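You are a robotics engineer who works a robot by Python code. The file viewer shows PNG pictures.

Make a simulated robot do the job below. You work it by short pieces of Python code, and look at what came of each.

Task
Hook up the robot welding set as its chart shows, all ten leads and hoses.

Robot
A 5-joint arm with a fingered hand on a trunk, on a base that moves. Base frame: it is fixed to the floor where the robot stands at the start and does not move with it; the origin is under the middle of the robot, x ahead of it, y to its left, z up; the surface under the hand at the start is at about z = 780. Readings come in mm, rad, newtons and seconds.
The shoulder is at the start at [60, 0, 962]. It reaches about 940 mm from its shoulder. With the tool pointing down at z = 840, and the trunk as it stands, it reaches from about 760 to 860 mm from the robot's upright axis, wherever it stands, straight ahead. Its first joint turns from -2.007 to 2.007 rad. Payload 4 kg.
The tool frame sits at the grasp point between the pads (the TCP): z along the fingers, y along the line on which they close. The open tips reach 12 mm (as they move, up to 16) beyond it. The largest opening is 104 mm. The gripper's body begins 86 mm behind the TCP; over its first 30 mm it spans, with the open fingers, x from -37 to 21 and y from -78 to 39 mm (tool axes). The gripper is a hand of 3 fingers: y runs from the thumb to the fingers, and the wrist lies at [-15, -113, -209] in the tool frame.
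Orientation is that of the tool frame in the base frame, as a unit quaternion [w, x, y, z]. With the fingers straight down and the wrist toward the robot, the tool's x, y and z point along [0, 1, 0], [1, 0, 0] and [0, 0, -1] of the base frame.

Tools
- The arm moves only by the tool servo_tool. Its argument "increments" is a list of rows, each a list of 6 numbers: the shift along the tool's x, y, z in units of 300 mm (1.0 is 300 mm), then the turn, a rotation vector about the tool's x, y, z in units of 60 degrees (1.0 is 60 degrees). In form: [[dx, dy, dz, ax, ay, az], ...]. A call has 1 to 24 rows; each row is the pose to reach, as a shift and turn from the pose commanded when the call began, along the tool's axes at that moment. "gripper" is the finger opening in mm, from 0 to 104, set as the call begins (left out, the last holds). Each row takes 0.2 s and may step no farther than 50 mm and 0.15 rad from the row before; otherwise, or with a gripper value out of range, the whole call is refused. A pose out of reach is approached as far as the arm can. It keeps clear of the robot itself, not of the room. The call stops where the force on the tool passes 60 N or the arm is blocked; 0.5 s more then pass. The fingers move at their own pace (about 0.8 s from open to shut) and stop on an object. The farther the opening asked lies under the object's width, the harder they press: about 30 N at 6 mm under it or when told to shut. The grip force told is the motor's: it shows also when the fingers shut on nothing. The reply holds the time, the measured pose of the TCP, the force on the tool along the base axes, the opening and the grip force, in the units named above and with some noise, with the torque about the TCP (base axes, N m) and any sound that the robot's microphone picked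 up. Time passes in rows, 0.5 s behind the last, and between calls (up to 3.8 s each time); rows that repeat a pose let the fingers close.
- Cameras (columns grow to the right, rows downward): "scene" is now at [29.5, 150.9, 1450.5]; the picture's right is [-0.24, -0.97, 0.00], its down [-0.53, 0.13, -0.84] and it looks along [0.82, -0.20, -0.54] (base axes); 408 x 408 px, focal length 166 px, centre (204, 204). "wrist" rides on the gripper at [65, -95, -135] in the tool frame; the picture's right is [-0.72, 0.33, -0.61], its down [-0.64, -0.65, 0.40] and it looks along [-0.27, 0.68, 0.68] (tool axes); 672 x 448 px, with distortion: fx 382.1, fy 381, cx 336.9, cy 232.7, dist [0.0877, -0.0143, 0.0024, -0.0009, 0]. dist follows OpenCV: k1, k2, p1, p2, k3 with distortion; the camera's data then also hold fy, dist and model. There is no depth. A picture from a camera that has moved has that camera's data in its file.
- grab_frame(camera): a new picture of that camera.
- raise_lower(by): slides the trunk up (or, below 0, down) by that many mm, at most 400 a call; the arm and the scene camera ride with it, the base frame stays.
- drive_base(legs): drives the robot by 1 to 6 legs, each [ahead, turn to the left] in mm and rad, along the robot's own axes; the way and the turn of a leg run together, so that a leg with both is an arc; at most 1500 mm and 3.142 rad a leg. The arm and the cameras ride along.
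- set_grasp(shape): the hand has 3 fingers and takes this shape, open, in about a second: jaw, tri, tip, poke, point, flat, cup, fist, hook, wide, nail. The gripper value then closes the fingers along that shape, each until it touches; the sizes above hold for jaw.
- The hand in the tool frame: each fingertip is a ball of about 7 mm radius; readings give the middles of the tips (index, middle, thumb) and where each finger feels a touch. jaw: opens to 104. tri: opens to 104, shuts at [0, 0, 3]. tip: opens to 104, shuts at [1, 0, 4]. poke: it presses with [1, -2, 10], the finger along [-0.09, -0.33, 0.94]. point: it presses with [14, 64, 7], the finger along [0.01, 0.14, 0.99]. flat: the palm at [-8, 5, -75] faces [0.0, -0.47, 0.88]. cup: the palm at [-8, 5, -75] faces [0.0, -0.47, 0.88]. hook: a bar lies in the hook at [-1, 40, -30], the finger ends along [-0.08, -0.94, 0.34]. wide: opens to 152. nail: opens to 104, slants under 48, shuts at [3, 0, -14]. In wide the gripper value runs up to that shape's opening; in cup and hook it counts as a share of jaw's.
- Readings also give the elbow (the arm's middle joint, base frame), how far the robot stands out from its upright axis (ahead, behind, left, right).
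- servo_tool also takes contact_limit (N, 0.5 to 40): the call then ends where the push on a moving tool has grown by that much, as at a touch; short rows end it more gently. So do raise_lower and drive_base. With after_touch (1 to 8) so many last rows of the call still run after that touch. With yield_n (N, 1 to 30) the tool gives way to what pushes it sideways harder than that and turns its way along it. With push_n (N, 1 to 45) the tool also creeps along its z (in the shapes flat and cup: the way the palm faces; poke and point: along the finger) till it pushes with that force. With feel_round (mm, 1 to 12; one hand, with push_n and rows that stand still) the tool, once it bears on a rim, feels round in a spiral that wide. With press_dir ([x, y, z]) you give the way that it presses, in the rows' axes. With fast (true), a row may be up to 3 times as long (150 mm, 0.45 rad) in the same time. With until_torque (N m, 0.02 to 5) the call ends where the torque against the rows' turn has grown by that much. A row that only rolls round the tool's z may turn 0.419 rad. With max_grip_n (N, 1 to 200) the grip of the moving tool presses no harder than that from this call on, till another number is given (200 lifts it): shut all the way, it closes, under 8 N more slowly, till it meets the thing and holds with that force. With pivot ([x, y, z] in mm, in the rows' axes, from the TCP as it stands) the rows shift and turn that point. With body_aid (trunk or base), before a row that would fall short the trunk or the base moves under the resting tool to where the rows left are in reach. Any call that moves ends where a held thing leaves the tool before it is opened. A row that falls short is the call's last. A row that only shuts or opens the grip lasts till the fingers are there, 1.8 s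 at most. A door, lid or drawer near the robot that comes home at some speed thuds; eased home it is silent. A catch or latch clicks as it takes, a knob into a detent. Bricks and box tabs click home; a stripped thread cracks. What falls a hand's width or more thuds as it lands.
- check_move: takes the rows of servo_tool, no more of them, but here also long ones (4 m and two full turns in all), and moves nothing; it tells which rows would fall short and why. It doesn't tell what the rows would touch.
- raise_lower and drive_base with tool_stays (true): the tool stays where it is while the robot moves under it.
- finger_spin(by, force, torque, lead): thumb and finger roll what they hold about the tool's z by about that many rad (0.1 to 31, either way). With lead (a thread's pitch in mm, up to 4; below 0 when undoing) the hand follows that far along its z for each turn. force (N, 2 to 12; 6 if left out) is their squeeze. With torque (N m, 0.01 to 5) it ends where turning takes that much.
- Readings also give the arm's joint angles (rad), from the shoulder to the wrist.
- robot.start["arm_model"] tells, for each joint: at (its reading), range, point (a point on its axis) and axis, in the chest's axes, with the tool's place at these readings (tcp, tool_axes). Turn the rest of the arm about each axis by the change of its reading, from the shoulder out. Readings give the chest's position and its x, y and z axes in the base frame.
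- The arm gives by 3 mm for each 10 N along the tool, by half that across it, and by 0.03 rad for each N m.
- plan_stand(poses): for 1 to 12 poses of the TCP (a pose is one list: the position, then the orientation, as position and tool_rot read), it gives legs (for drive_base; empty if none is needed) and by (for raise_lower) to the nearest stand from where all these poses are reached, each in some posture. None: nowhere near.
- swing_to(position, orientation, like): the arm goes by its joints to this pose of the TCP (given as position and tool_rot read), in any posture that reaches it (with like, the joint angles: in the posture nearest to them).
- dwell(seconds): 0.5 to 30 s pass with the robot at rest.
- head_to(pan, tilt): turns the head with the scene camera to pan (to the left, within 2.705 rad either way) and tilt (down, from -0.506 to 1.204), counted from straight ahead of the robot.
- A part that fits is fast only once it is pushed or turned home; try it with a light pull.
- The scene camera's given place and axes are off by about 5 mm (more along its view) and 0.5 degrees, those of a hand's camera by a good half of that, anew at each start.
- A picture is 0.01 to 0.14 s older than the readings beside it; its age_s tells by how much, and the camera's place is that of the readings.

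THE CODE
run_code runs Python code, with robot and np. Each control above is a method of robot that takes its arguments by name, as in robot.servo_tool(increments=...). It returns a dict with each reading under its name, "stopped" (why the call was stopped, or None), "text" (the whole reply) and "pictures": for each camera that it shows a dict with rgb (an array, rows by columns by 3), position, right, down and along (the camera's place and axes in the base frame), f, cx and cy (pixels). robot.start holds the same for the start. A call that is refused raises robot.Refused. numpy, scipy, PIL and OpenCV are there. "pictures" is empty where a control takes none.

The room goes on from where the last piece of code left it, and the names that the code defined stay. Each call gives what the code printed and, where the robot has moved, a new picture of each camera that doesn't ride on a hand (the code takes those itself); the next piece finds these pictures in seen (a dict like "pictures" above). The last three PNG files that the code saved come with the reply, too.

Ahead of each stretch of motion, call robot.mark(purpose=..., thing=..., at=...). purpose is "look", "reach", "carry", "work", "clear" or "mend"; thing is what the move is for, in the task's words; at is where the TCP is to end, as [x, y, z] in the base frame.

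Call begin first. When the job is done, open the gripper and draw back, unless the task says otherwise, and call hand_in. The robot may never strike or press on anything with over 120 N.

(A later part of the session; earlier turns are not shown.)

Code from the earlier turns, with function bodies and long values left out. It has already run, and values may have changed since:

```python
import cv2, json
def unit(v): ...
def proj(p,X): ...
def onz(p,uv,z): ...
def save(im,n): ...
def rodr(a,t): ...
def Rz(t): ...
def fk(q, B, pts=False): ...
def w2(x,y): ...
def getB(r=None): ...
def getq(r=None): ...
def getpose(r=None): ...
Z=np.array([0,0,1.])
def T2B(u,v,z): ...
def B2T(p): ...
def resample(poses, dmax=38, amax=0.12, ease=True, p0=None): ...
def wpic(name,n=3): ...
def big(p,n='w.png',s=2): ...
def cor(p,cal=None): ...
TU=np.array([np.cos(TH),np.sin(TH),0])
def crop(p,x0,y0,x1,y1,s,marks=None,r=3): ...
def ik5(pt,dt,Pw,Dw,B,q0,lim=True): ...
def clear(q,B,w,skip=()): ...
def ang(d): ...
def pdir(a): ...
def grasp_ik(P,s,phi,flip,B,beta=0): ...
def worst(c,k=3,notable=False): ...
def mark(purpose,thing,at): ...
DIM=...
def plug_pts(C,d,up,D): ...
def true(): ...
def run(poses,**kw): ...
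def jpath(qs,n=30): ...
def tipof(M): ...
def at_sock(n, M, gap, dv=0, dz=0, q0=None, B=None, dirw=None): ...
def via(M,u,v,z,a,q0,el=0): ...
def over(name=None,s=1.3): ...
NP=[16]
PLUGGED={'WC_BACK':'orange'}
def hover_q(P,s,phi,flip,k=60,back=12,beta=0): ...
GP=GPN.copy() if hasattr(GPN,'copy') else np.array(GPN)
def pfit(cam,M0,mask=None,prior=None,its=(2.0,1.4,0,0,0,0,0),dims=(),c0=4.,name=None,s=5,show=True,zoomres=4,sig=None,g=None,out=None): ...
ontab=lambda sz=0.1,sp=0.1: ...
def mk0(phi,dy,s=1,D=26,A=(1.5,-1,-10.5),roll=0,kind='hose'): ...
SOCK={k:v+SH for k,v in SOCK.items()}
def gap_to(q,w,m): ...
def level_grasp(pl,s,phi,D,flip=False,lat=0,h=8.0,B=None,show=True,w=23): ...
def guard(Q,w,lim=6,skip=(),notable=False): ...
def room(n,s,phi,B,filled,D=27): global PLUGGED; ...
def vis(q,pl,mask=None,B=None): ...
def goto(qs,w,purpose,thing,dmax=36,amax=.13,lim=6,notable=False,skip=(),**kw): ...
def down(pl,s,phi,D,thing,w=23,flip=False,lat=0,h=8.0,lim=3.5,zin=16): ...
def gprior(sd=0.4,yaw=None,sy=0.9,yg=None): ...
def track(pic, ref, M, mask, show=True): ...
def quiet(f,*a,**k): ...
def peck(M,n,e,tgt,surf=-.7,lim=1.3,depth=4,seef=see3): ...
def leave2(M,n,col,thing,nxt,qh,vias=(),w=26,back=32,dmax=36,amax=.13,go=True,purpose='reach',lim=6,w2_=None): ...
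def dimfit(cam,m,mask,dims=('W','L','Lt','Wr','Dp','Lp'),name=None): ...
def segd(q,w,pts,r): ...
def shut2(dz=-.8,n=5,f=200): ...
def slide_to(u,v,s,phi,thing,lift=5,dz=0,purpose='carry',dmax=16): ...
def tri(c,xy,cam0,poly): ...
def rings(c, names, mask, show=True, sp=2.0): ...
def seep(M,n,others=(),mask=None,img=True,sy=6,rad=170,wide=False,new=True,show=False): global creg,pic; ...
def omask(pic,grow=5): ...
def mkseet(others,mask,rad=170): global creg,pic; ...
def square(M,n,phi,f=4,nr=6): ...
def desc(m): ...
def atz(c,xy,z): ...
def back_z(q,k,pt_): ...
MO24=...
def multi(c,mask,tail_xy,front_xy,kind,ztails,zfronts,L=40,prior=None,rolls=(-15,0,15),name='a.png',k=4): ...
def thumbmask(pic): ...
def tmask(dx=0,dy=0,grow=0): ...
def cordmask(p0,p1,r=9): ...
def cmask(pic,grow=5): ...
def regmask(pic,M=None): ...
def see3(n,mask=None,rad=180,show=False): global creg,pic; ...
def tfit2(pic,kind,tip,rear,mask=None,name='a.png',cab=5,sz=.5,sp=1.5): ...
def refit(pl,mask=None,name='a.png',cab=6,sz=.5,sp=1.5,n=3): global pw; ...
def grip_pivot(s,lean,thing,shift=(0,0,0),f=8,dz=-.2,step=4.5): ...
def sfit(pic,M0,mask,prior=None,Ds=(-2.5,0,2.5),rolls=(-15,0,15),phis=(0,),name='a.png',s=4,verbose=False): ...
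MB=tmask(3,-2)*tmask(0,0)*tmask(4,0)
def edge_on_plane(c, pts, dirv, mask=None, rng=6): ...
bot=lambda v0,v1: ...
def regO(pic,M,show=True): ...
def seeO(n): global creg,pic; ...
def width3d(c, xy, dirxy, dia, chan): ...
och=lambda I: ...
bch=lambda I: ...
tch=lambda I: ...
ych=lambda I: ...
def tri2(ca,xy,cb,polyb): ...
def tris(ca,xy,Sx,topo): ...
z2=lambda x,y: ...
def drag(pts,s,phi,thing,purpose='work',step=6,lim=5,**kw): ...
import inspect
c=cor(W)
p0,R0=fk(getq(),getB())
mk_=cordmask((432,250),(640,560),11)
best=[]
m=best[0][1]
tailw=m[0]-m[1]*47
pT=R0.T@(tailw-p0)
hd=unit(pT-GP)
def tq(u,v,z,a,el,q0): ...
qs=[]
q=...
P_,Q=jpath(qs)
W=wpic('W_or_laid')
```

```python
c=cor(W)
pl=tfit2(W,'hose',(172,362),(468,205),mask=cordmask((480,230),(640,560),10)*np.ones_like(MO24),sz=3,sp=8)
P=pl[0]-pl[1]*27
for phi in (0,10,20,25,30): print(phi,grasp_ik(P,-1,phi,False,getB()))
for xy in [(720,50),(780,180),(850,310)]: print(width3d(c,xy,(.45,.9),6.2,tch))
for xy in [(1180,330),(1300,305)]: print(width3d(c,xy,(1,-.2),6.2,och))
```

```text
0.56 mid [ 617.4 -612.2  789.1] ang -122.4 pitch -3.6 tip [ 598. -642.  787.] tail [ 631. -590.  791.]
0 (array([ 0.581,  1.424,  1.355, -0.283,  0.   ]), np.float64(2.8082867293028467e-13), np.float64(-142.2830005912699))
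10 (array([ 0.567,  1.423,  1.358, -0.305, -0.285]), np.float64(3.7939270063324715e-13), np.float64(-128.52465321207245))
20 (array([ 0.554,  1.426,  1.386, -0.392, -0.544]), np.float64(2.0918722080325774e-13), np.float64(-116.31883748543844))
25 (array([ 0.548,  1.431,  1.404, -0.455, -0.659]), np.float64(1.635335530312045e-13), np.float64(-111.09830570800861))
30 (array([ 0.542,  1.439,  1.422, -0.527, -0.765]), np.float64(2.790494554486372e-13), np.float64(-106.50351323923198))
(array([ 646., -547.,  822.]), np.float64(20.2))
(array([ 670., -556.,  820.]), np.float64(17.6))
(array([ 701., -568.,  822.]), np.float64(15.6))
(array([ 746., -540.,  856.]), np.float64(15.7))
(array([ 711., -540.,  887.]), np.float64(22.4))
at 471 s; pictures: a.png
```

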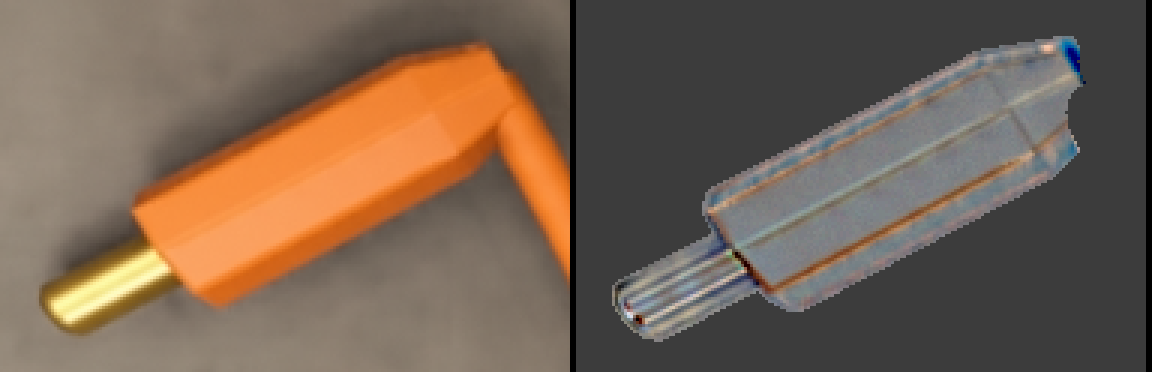

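```python
teal1=[(620,-535,815),(646,-547,822),(670,-556,820),(701,-568,822),(760,-600,825)]
qg=level_grasp(pl,-1,18,27); print(segd(qg,23,teal1,3.2))
qh=hover_q(P,-1,18,False,k=50,back=6); print(vis(qh,pl,MO24),segd(qh,24,teal1,3.2))
q=getq(); p0,R0=fk(q,getB())
q1,_=ik5(GP,hd,p0+R0@GP-R0[:,2]*22+Z*8,R0@hd,getB(),q); q2=(q1+qh)/2; q2,_=ik5(GP,hd,fk(q2,getB())[0]+fk(q2,getB())[1]@GP+Z*18,fk(q2,getB())[1]@hd,getB(),q2)
P_,Q=jpath([q1,q2,qh]); print(min(segd(x,24,teal1,3.2) for x in Q[::3]),B2T(fk(q2,getB())[0])); guard(Q,24,6)
mark('clear','orange hose',fk(q1,getB())[0]); p,R=true()
run([(p,R),(p-R[:,2]*1.5,R)]+resample(P_[2:31],10,.06,ease=False),gripper=24,max_grip_n=200)
goto([q2,qh],24,'reach','orange plug')
W=wpic('H_or'); big(W)
```

```text
phi 18 e 0.0 off 3.8 q [ 0.56  1.42  1.38 -0.37 -0.49] own (2.5, 24) [('RB_AIR', 166.1, 6), ('RB', 209.4, 6)]
(29.9, 11)
(0.0, [303.0, 354.0]) (35.0, 24)
(-0.6, 6) [ 653.905 -617.508  844.277]
path [('table', 20.3, (2, 0)), ('RB_AIR', 108.4, (19, 0)), ('RB', 141.1, (36, 6))]
t 474.3 stop None T [ 677.5 -627.   849.8] F [0.2 0.3 0.4] w 25.0 ff 0.1 q [ 0.45  1.32  1.26  0.05 -1.78]
path [('table', 48.9, (0, 57)), ('RB_AIR', 128.9, (19, 0)), ('RB', 153.6, (36, 0))]
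t 477.1 stop None T [ 628.8 -591.6  823.4] F [ 0.8 -0.5 -0.5] w 25.0 ff 0.1 q [ 0.52  1.28  1.53 -0.37 -0.49]
at 477 s; pictures: scene, w.png
```

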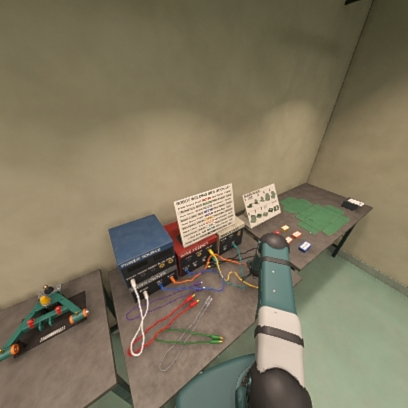

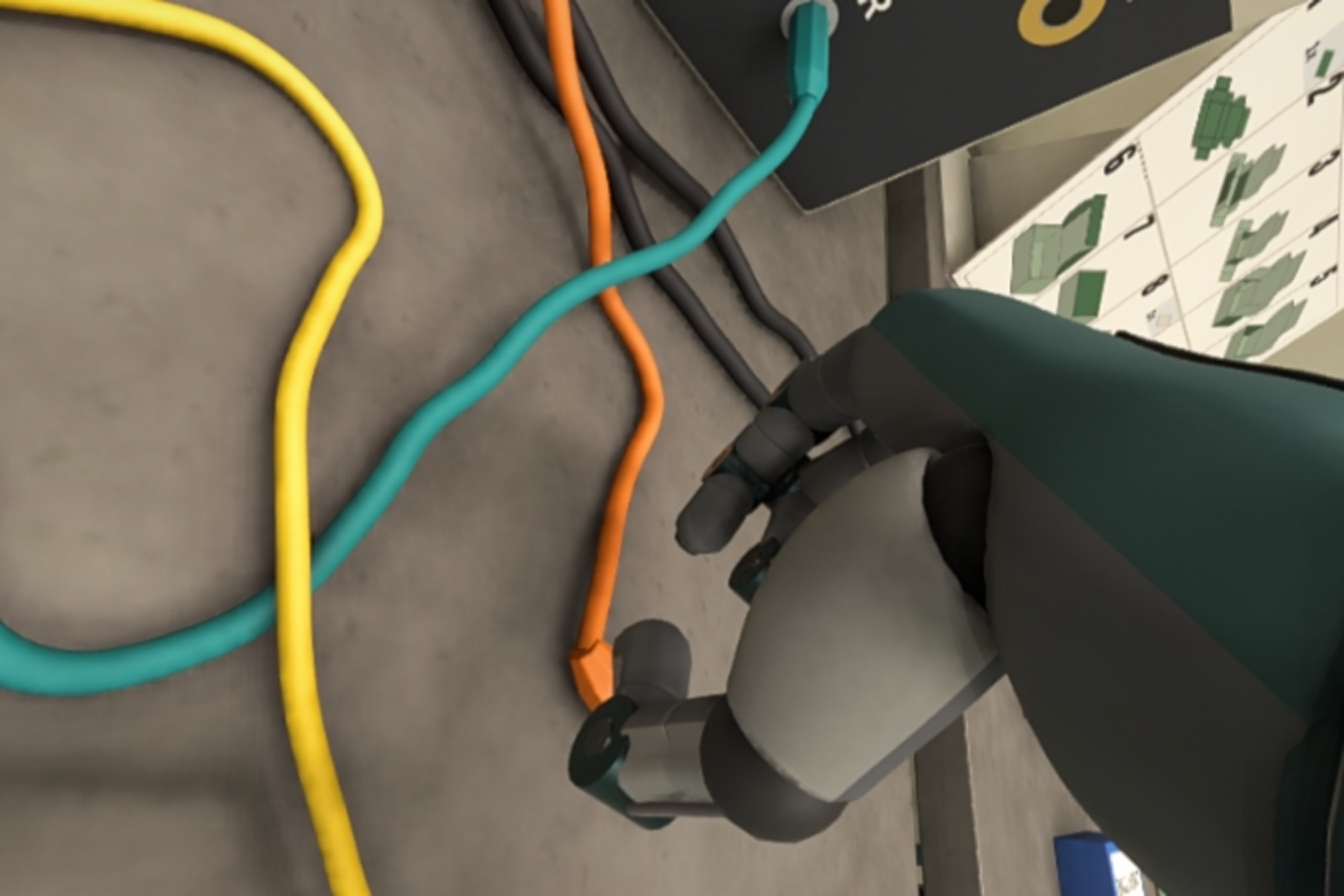

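```python
c=cor(W); print(B2T(c['position']).round(0))
X=np.vstack(plug_pts(*pl)); save(crop(W,260,290,360,420,7,marks=None),'b.png')
im=crop(W,260,290,360,420,7)
for uv in proj(c,X): cv2.circle(im,(int((uv[0]-260+.5)*7),int((uv[1]-290+.5)*7)),2,(0,0,255),-1)
save(im,'a.png')
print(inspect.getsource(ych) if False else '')
for xy,dd in [((345,860),(.25,1)),((295,680),(.05,1)),((292,450),(0,1)),((330,290),(-.5,.85)),((300,85),(.7,.7)),((100,15),(1,.15))]: print('y',xy,width3d(c,xy,dd,5.0,ych))
for xy,dd in [((60,672),(1,0)),((200,645),(1,-.3)),((380,490),(.55,-.83)),((520,335),(.65,-.75)),((660,255),(.9,-.4)),((750,175),(.7,-.7))]: print('t',xy,width3d(c,xy,dd,6.2,tch))
for xy,dd in [((605,570),(-.2,1)),((640,450),(-.4,1)),((630,335),(.5,.85)),((598,200),(0,1)),((565,70),(.2,1))]: print('o',xy,width3d(c,xy,dd,6.2,och),atz(c,xy,784))
```

```text
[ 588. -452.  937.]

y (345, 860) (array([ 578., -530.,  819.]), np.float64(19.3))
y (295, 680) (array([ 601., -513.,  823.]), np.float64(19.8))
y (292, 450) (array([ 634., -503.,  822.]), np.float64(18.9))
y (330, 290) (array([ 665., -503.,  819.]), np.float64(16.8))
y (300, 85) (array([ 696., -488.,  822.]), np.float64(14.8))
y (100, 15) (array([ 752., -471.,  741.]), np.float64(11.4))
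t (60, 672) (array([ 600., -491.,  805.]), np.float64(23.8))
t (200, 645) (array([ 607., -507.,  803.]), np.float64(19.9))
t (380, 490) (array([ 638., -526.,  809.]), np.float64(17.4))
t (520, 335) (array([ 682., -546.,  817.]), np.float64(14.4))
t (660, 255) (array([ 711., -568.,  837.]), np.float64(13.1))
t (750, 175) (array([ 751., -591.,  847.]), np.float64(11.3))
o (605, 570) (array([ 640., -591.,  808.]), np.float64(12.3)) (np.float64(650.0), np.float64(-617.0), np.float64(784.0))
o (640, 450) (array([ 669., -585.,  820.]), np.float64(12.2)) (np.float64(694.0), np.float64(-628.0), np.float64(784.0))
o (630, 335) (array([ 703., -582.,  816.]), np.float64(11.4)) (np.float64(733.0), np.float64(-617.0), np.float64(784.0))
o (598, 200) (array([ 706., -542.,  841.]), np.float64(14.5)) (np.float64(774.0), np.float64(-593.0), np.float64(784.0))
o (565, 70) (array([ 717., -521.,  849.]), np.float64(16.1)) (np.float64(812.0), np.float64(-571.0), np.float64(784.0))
at 477 s; pictures: b.png, a.png
```

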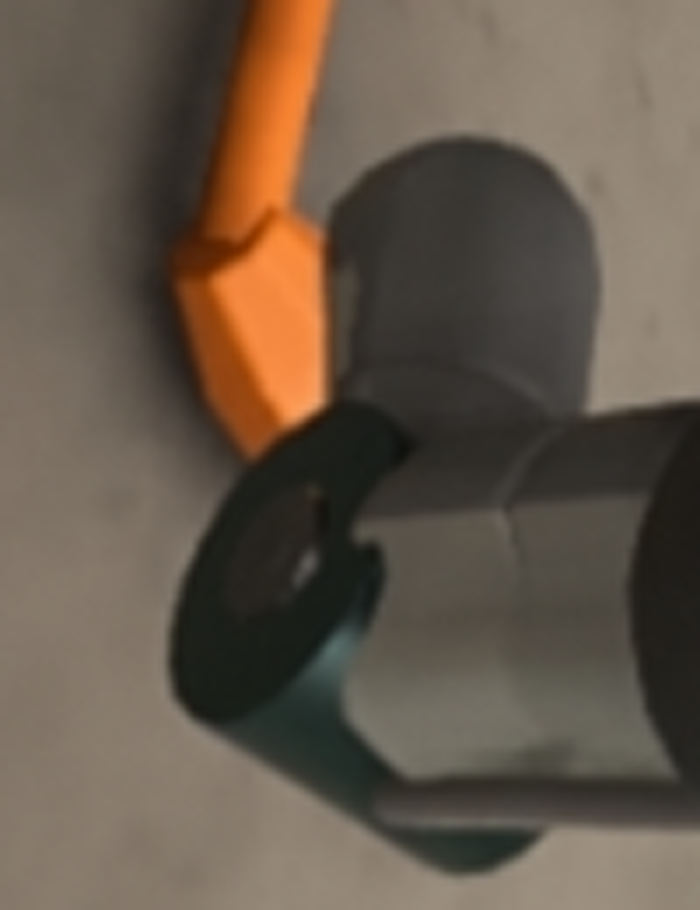

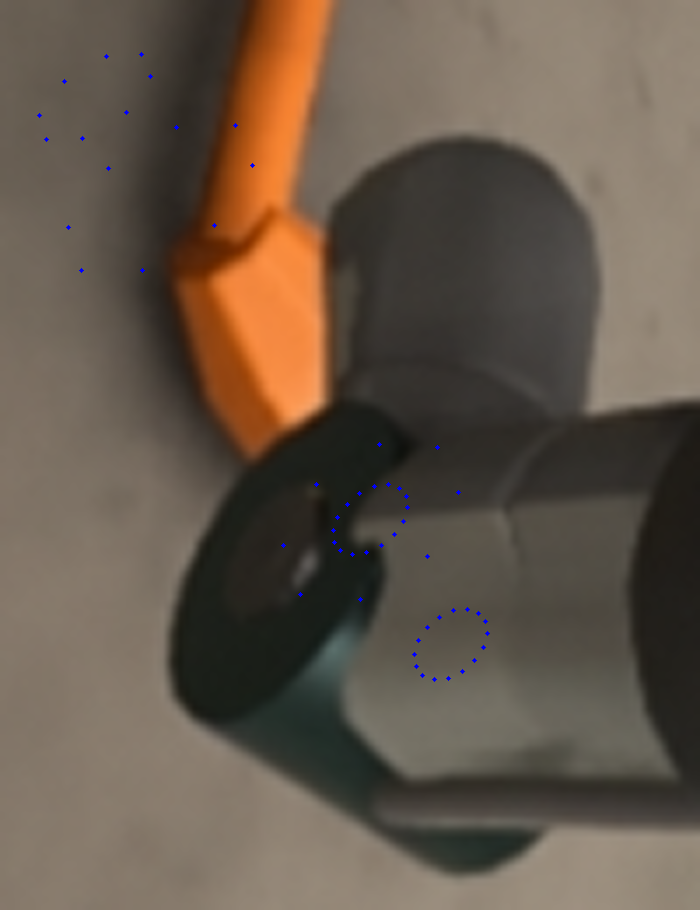

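```python
tl=onz(c,[np.array([293.5,324.5])],787.3)[0]; print(B2T(tl))
res=[]
for a in (-150,-140,-130,-120,-110,-100):
  for ro in (-15,0,15):
    d=pdir(a); m=(tl+d*47,d,rodr(d,np.radians(ro))@Z,DIM['hose'])
    m,cost=pfit(c,m,MO24*cordmask((592,635),(605,560),7),prior=ontab(.5,1.5),its=(1.4,1,0,0,0,0),show=False); res.append((cost,m))
res.sort(key=lambda x:x[0])
for cost,m in res[:6]: print(round(cost,2),desc(m))
pl=res[0][1]; P=pl[0]-pl[1]*27
qg=level_grasp(pl,-1,18,27)
for dd in [(0,0,30),(0,-10,30),(0,-20,30),(0,-30,30),(10,-20,26),(-10,-25,26),(-10,-35,26),(-15,-25,22),(-20,-30,26)]:
    qx=grasp_ik(P+T2B(*dd),-1,18,False,getB())[0]; print(dd,vis(qx,pl,MO24),gap_to(qx,24,pl))
```

```text
[ 625.045 -610.329  787.3  ]
0.63 mid [ 610.2 -631.   787.3] ang -123.7 pitch 0.5 tip [ 591. -661.  788.] tail [ 625. -609.  787.]
0.63 mid [ 610.3 -630.9  787.4] ang -123.5 pitch 0.2 tip [ 591. -660.  787.] tail [ 625. -609.  787.]
0.65 mid [ 609.9 -631.3  787.2] ang -124.7 pitch 1.4 tip [ 590. -660.  788.] tail [ 625. -610.  787.]
0.66 mid [ 609.7 -631.3  787.2] ang -125.1 pitch 1.5 tip [ 589. -660.  788.] tail [ 625. -610.  787.]
0.72 mid [ 610.6 -631.   787.4] ang -122.7 pitch 0.3 tip [ 591. -661.  788.] tail [ 625. -609.  787.]
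0.84 mid [ 609.3 -631.6  787.3] ang -126.2 pitch 2.6 tip [ 588. -660.  789.] tail [ 625. -611.  786.]
phi 18 e 0.0 off 3.5 q [ 0.58  1.44  1.33 -0.34 -0.49] own (2.5, 24) [('RB_AIR', 170.7, 8), ('RB', 216.6, 6)]
(0, 0, 30) (0.0, [310.0, 326.0]) (20.3, 24)
(0, -10, 30) (0.0, [297.0, 323.0]) (17.7, 24)
(0, -20, 30) (0.0, [283.0, 321.0]) (16.0, 24)
(0, -30, 30) (0.0, [268.0, 318.0]) (15.2, 24)
(10, -20, 26) (0.0, [287.0, 343.0]) (11.2, 24)
(-10, -25, 26) (0.0, [284.0, 297.0]) (14.2, 24)
(-10, -35, 26) (0.0, [268.0, 294.0]) (14.5, 24)
(-15, -25, 22) (0.0, [290.0, 286.0]) (13.5, 24)
(-20, -30, 26) (4.0, [277.0, 274.0]) (19.4, 24)
at 477 s; pictures: none, as the robot has not moved
```

```python
qg=down(pl,-1,18,27.5,'orange plug')
W=wpic('H_or2'); big(W)
```

```text
phi 18 e 0.0 off 3.6 q [ 0.58  1.44  1.33 -0.34 -0.49] own (2.5, 24) [('RB_AIR', 170.5, 8), ('RB', 216.3, 6)]
path [('table', 14.3, (0, 60)), ('RB_AIR', 162.3, (6, 2)), ('RB', 200.3, (6, 0))]
own (2.5, 24)
t 481.3 stop stopped in row 14: the force on the tool changed by as much  T [ 612.  -629.7  774.2] F [ 0.  -0.2  1.2] w 22.1 ff 0.0 q [ 0.58  1.44  1.33 -0.34 -0.5 ]
    touch: [[6.0, 13.8, -6.6], -, -]
left [-0.3 -0.7 -0.8]
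at 481 s; pictures: scene, w.png
```

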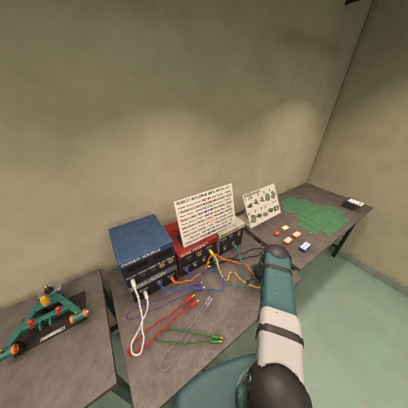

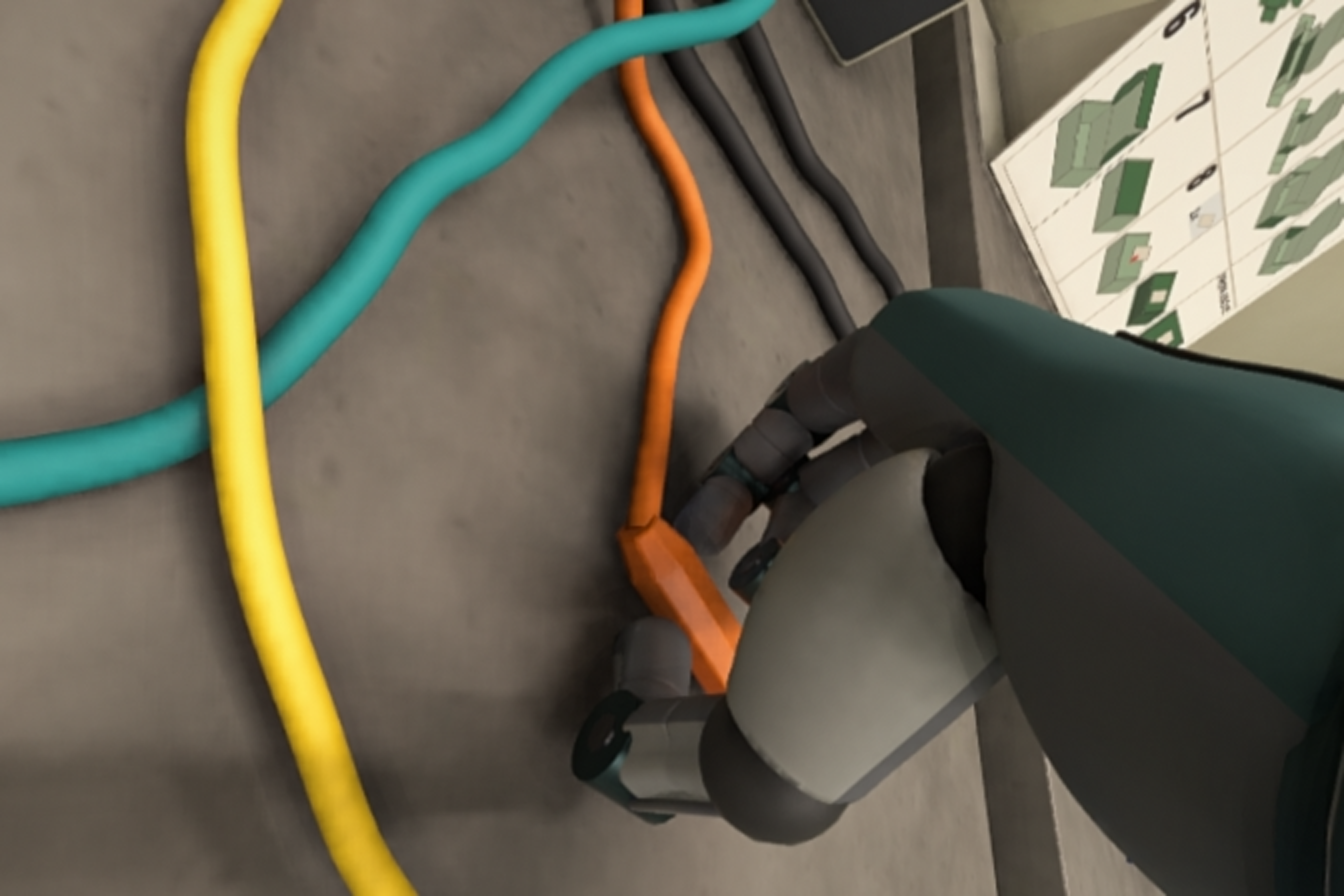

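```python
for ph in (12,18,22,26,30,35): print(ph,room('WF_HOT',-1,ph,getB(),list(PLUGGED),27.5))
print({k:B2T(v).round(0).tolist() for k,v in SOCK.items()})
```

```text
12 (np.float64(9.361240610687101e-13), [('WF_COLD', -0.3, 9), ('WF', 2.1, 50)], np.float64(-39.87851907339012))
18 (np.float64(3.333207537292801e-13), [('WF_COLD', 0.5, 9), ('WF', 10.3, 36)], np.float64(-41.81097285933783))
22 (np.float64(1.9043883506716004e-11), [('WF_COLD', 1.3, 22), ('WF', 12.6, 19)], np.float64(-43.30778518249285))
26 (np.float64(8.454835693321793e-13), [('WF_COLD', -0.4, 22), ('WF', 14.2, 19)], np.float64(-44.98833692989149))
30 (np.float64(4.414329211059299e-13), [('WF_COLD', -2.2, 22), ('WF', 15.8, 19)], np.float64(-46.87008388440469))
35 (np.float64(3.061727658535366e-13), [('WF_COLD', -4.5, 22), ('WF', 17.8, 19)], np.float64(-49.53635415388182))
{'PS_COOLER': [881.0, 62.0, 987.0], 'PS_FEEDER': [881.0, 7.0, 987.0], 'PS_ROBOT': [881.0, -49.0, 987.0], 'PS_PLUS': [881.0, -99.0, 987.0], 'PS_MINUS': [881.0, -152.0, 987.0], 'WC_PUMP': [880.0, 27.0, 841.0], 'WC_OUT': [881.0, -64.0, 841.0], 'WC_BACK': [881.0, -139.0, 841.0], 'WF_CONTROL': [881.0, -269.0, 917.0], 'WF_POWER': [881.0, -345.0, 917.0], 'WF_CRASH': [881.0, -421.0, 917.0], 'WF_COLD': [881.0, -244.0, 836.0], 'WF_HOT': [881.0, -310.0, 836.0], 'WF_GAS': [881.0, -380.0, 836.0], 'WF_AIR': [881.0, -446.0, 836.0], 'RB_SENSOR': [881.0, -547.0, 917.0], 'RB_BUS': [881.0, -617.0, 917.0], 'RB_JIG': [881.0, -696.0, 917.0], 'RB_GAS': [881.0, -566.0, 836.0], 'RB_AIR': [881.0, -647.0, 836.0]}
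at 481 s; pictures: none, as the robot has not moved
```

```python
mark('reach','orange plug',getpose()[0]); shut2(0)
NP[0]+=1; pw=wpic('G%d'%NP[0],4); big(pw)
M=sfit(pw,mk0(18,0,-1,27.5,A=(2.7,-1,-15.5),kind='hose'),MB*cordmask((642,520),(665,350),8),prior=gprior(sd=.2,sy=.4))
```

```text
t 483.1 stop None T [ 611.8 -629.9  774.1] F [-1.6  0.7  1.2] w 9.4 ff 13.4 q [ 0.58  1.44  1.33 -0.34 -0.5 ]
    touch: [[3.3, 6.2, -12.7], -, [2.3, -7.4, -15.2]]
    [(np.float64(0.52), [-38.0, -0.6, -3.5]), (np.float64(0.52), [-37.9, -0.6, -3.5]), (np.float64(0.52), [-37.8, -0.6, -3.5]), (np.float64(0.53), [-37.8, -0.6, -3.4])]
   cost 0.52   A [  2.7  -1.  -14.7] D 26.7 phi 15.3 yaw -1.2 tip [-38.   -0.6  -3.5]
at 483 s; pictures: scene, w.png, a.png
```

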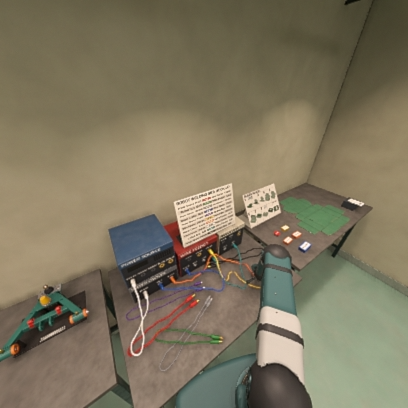

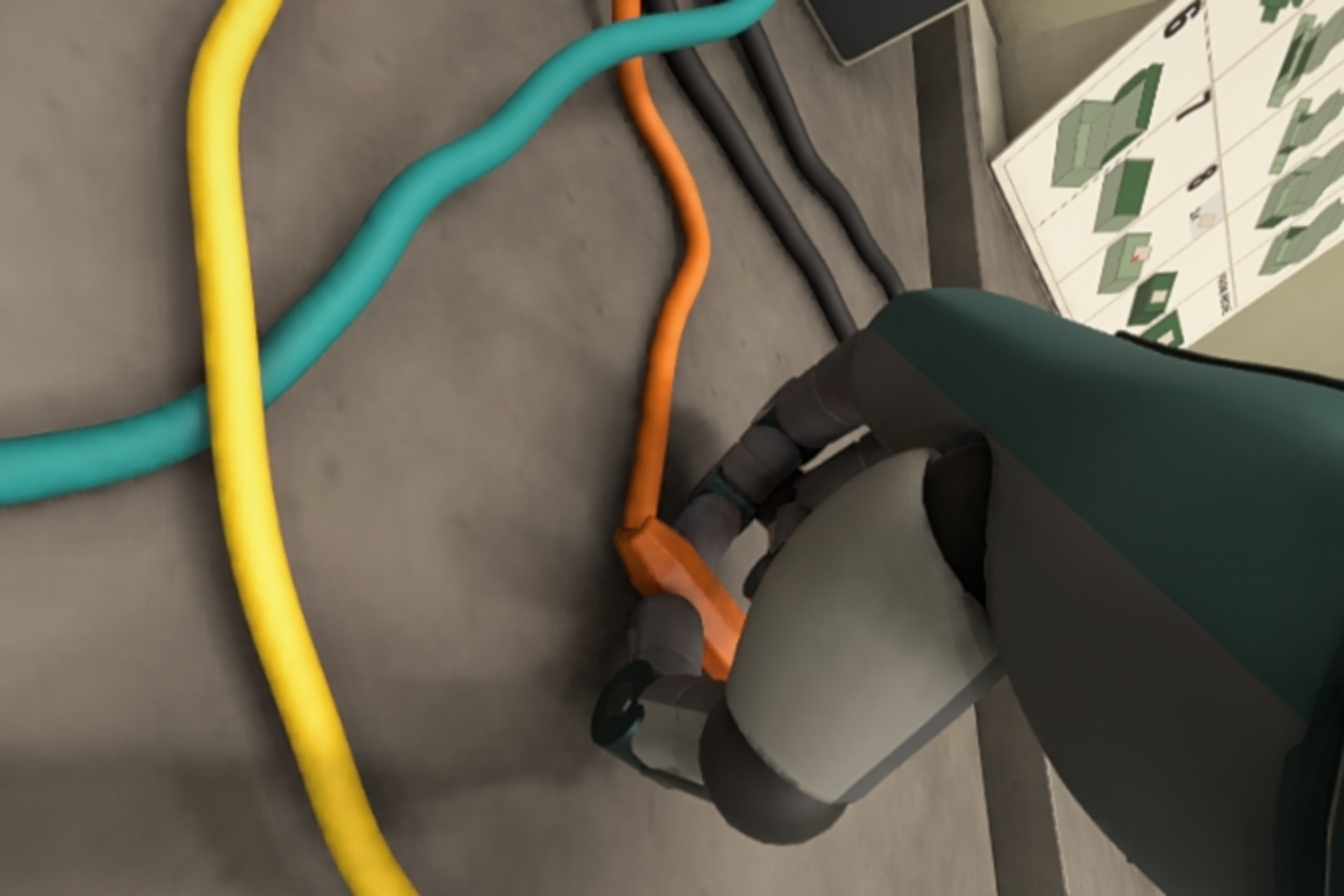

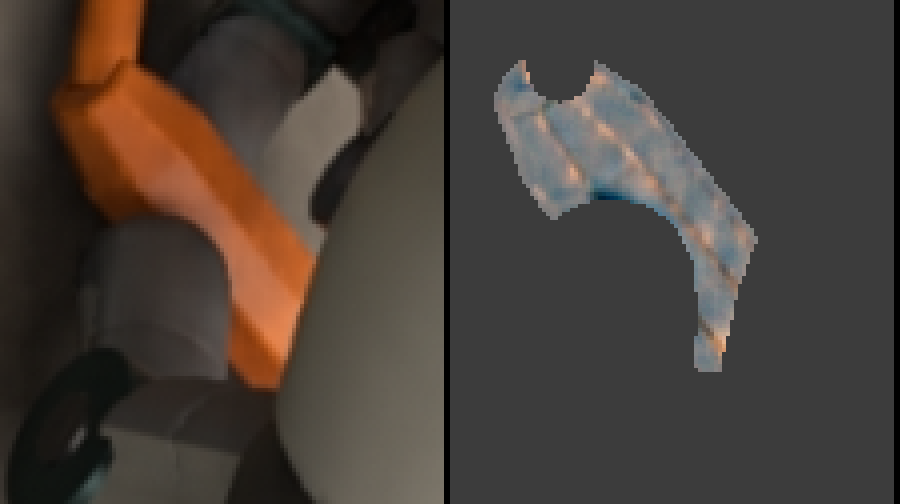

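```python
yel=[(540,-600,795),(578,-530,819),(601,-513,823),(634,-503,822),(665,-503,819),(696,-488,822),(700,-450,822),(688,-420,825),(688,-385,825),(727,-410,876),(760,-420,903),(834,-421,917)]
pts=[(613,-622,815),(608,-585,855),(596,-500,866),(582,-390,862),(575,-300,858)]
qs=[grasp_ik(T2B(*p),-1,18,False,getB())[0] for p in pts]; P_,Q=jpath(qs)
print(min(segd(x,12,yel,3) for x in Q[::3]),min(segd(x,12,teal1,3.5) for x in Q[::3]),Q.min(0).round(2),Q.max(0).round(2))
mark('carry','orange plug',fk(qs[-1],getB())[0])
r=run(resample(P_[:76],16,.1),max_grip_n=200)
W=wpic('C_or1'); big(W)
```

```text
(27.6, 32) (39.0, 0) [ 0.13  1.1   1.33 -0.98 -0.5 ] [ 0.58  1.44  2.29 -0.34 -0.49]
t 486.0 stop None T [ 591.8 -511.2  853.2] F [ 0.8 -0.6 -1.1] w 9.4 ff 20.6 q [ 0.48  1.12  1.91 -0.6  -0.5 ]
    touch: [[2.9, 7.0, -14.0], -, [3.6, -8.2, -15.0]]
at 486 s; pictures: scene, w.png
```

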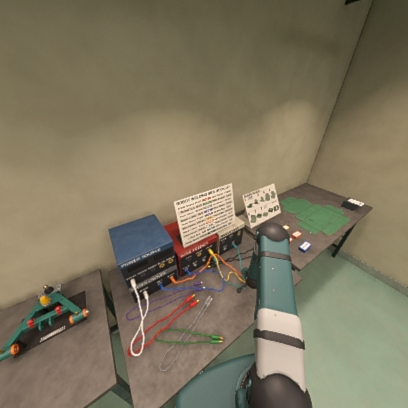

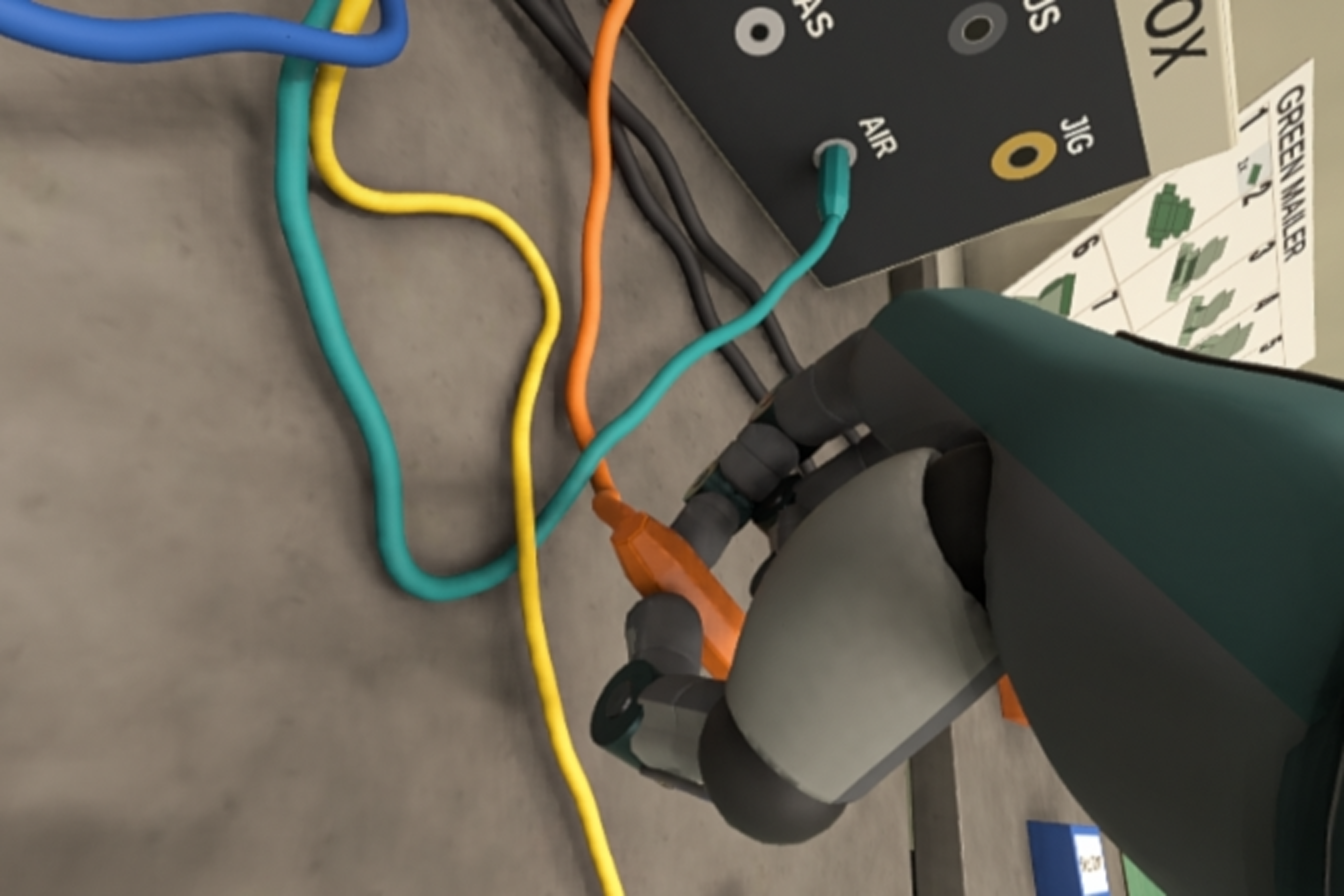

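```python
pts=[(585,-420,866),(575,-340,862),(572,-285,860)]
qs=[grasp_ik(T2B(*p),-1,18,False,getB())[0] for p in pts]; P_,Q=jpath(qs)
r=run(resample(P_,12,.1),contact_limit=5)
W=wpic('C_or2'); big(W); S=over()
```

```text
t 495.3 stop None T [ 572.1 -289.7  849.5] F [ 0.3 -1.5 -0.1] w 7.3 ff 29.9 q [ 0.1   1.13  2.32 -1.02 -0.5 ]
    touch: [[2.9, 7.7, -12.8], -, [1.1, -6.7, -14.5]]
at 495 s; pictures: scene, w.png, o2.png
```

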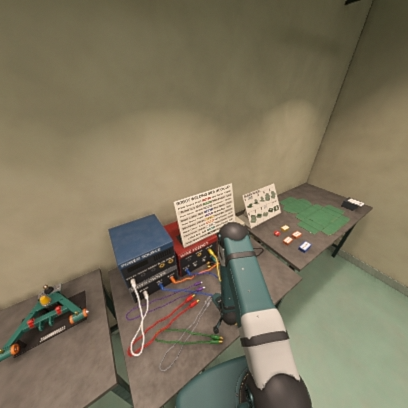

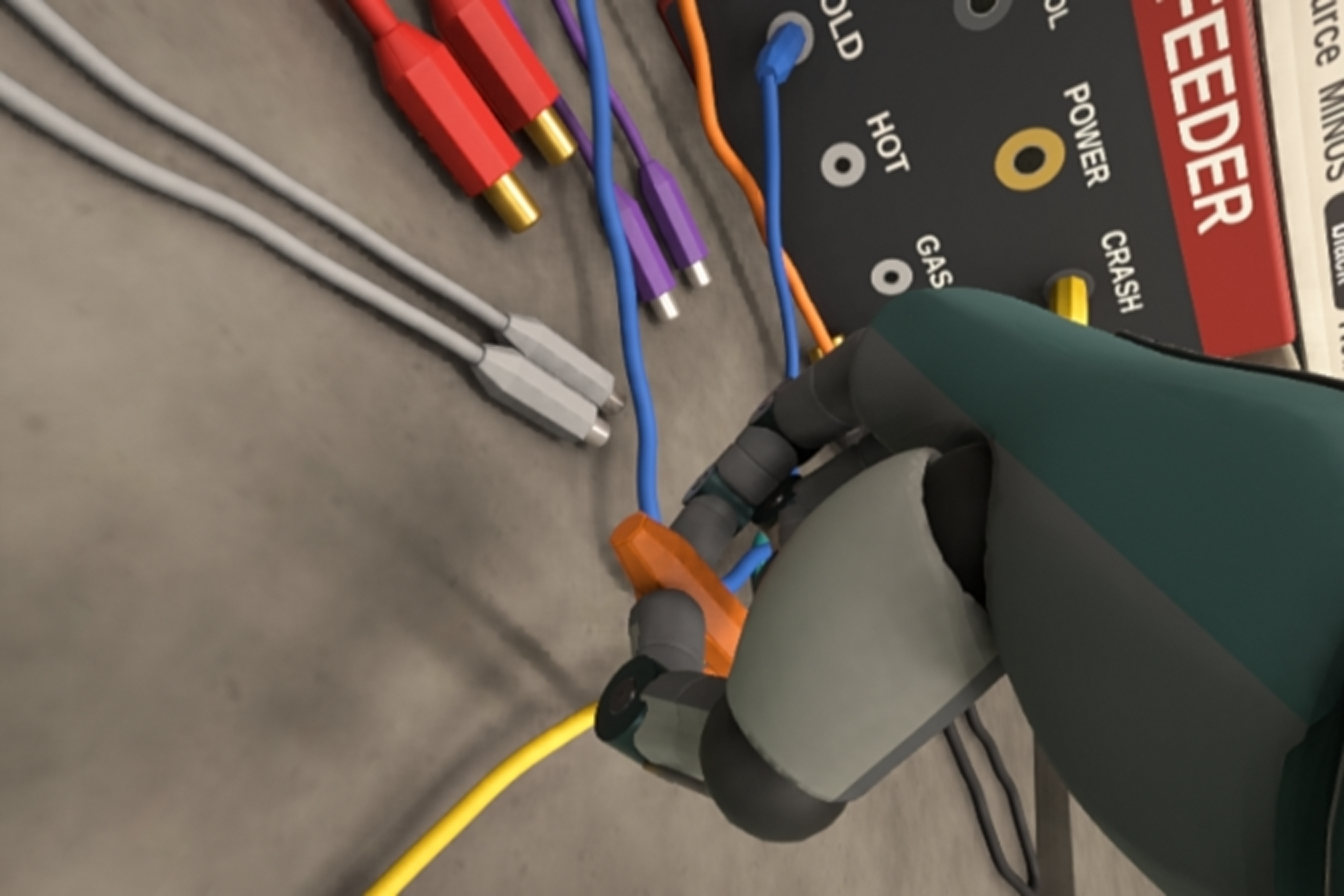

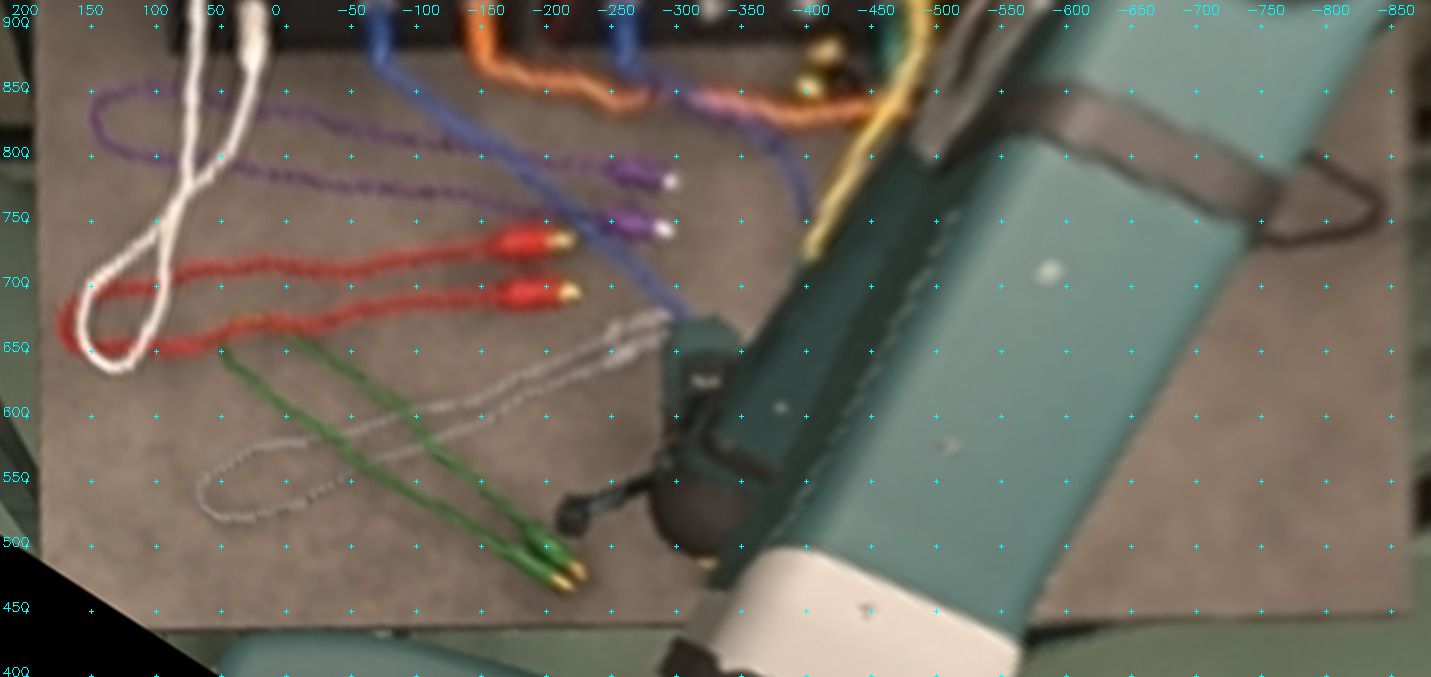

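```python
c=cor(W); print(B2T(c['position']).round(0))
bl=[(855,-262),(850,-300),(835,-330),(820,-365),(790,-385),(750,-400)]
for xy in [(770,110),(773,200),(783,290),(792,365)]: print('b',xy,width3d(c,xy,(0.05,1),7,bch),tris(c,xy,S,bl))
for xy in [(595,100),(612,220),(632,340),(648,480)]: print('b2',xy,width3d(c,xy,(0.1,1),7,bch),tris(c,xy,S,[(880,-72),(830,-130),(790,-185),(750,-230),(700,-285),(675,-305)]))
for xy in [(560,735),(480,795),(390,880)]: print('y',xy,width3d(c,xy,(.8,-.6),5.5,ych),atz(c,xy,783))
M=sfit(W,M,MB,prior=gprior(sd=.2,sy=.4))
```

```text
[ 475. -179.  963.]
b (770, 110) (array([ 761., -243.,  857.]), np.float64(9.8)) (array([ 827., -258.,  832.]), np.float64(0.9))
b (773, 200) (array([ 785., -282.,  833.]), np.float64(8.3)) (array([ 833., -297.,  813.]), np.float64(0.8))
b (783, 290) (array([ 827., -342.,  798.]), np.float64(6.7)) (array([ 822., -339.,  801.]), np.float64(0.8))
b (792, 365) (array([ 756., -345.,  819.]), np.float64(7.8)) (array([ 801., -372.,  795.]), np.float64(0.8))
b2 (595, 100) (array([ 719., -207.,  823.]), np.float64(10.7)) (array([ 760., -210.,  797.]), np.float64(0.9))
b2 (612, 220) (array([ 688., -234.,  822.]), np.float64(10.9)) (array([ 732., -246.,  793.]), np.float64(0.2))
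b2 (632, 340) (array([ 688., -276.,  802.]), np.float64(9.6)) (array([ 700., -282.,  792.]), np.float64(0.9))
b2 (648, 480) (array([ 649., -311.,  802.]), np.float64(9.9)) (array([ 662., -320.,  791.]), np.float64(20.4))
y (560, 735) (array([ 545., -299.,  828.]), np.float64(12.0)) (np.float64(568.0), np.float64(-339.0), np.float64(783.0))
y (480, 795) (array([ 529., -297.,  813.]), np.float64(12.3)) (np.float64(540.0), np.float64(-321.0), np.float64(783.0))
y (390, 880) (array([ 509., -295.,  801.]), np.float64(13.0)) (np.float64(513.0), np.float64(-308.0), np.float64(783.0))
    [(np.float64(0.7), [-38.5, -0.5, -6.4]), (np.float64(0.7), [-38.5, -0.4, -6.4]), (np.float64(0.7), [-38.6, -0.5, -6.5]), (np.float64(0.71), [-38.5, -0.5, -6.4])]
   cost 0.7   A [  2.7  -1.  -14.8] D 26.6 phi 11.6 yaw -1.3 tip [-38.5  -0.4  -6.4]
at 495 s; pictures: a.png
```

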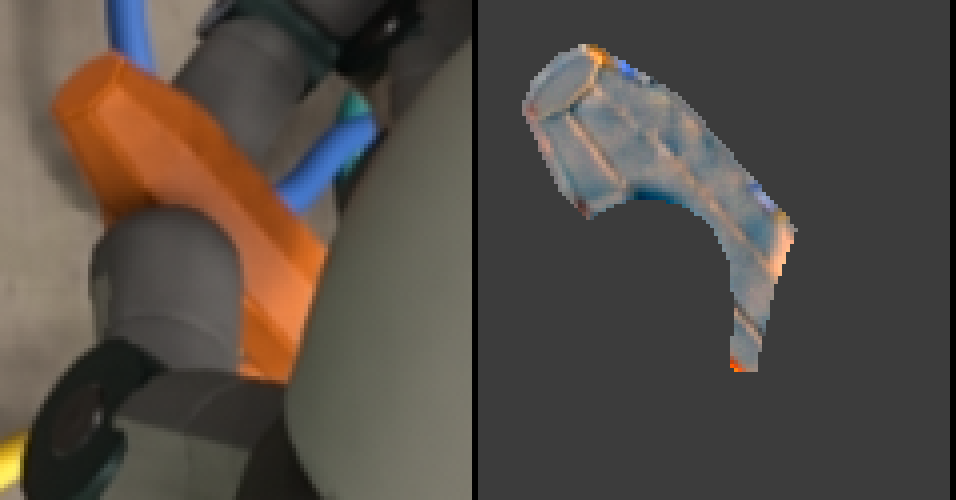

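```python
n='WF_HOT'; q=getq(); print(B2T(fk(q,getB())[0]+fk(q,getB())[1]@tipof(M)),ang(fk(q,getB())[1]@M[1]))
qs=[]
for v in [(615,-315,868,-65),(680,-300,866,-28),(760,-300,858,-4)]: q=via(M,*v,q); qs.append(q)
P_,Q=jpath(qs); guard(Q,14,6)
yarch=[(670,-385,825),(727,-395,876),(760,-405,903),(834,-421,917)]
print(min(segd(x,12,yarch,3) for x in Q[::3]),Q.min(0).round(2),Q.max(0).round(2))
qe=at_sock(n,M,8)[0]; print(qe.round(2),segd(qe,12,yarch,3),segd(qe,12,[(835,-244,836),(830,-258,832),(833,-297,813),(822,-339,801)],3.5))
mark('carry','orange plug',fk(at_sock(n,M,-15)[0],getB())[0]); r=run(resample(P_,22,.11))
W=wpic('C_or3'); big(W); S=over()
```

```text
[ 569.711 -325.167  867.7  ] -91.5383978260311
path [('table', 56.6, (2, 90)), ('WF_COLD', 95.8, (19, 90)), ('WC_BACK', 132.1, (36, 90))]
(66.6, 27) [-0.06  1.    1.64 -1.02 -1.88] [ 0.1   1.14  2.32  0.19 -0.5 ]
[-0.09  1.41  1.05  0.51 -1.93] (87.2, 32) (-5.6, 2)
t 499.5 stop None T [ 721.4 -304.8  844.9] F [-0.3 -0.7 -0.2] w 7.0 ff 13.8 q [-0.06  1.14  1.66  0.17 -1.89]
    touch: [[2.7, 7.0, -13.2], -, [2.6, -7.2, -14.4]]
at 499 s; pictures: scene, w.png, o2.png
```

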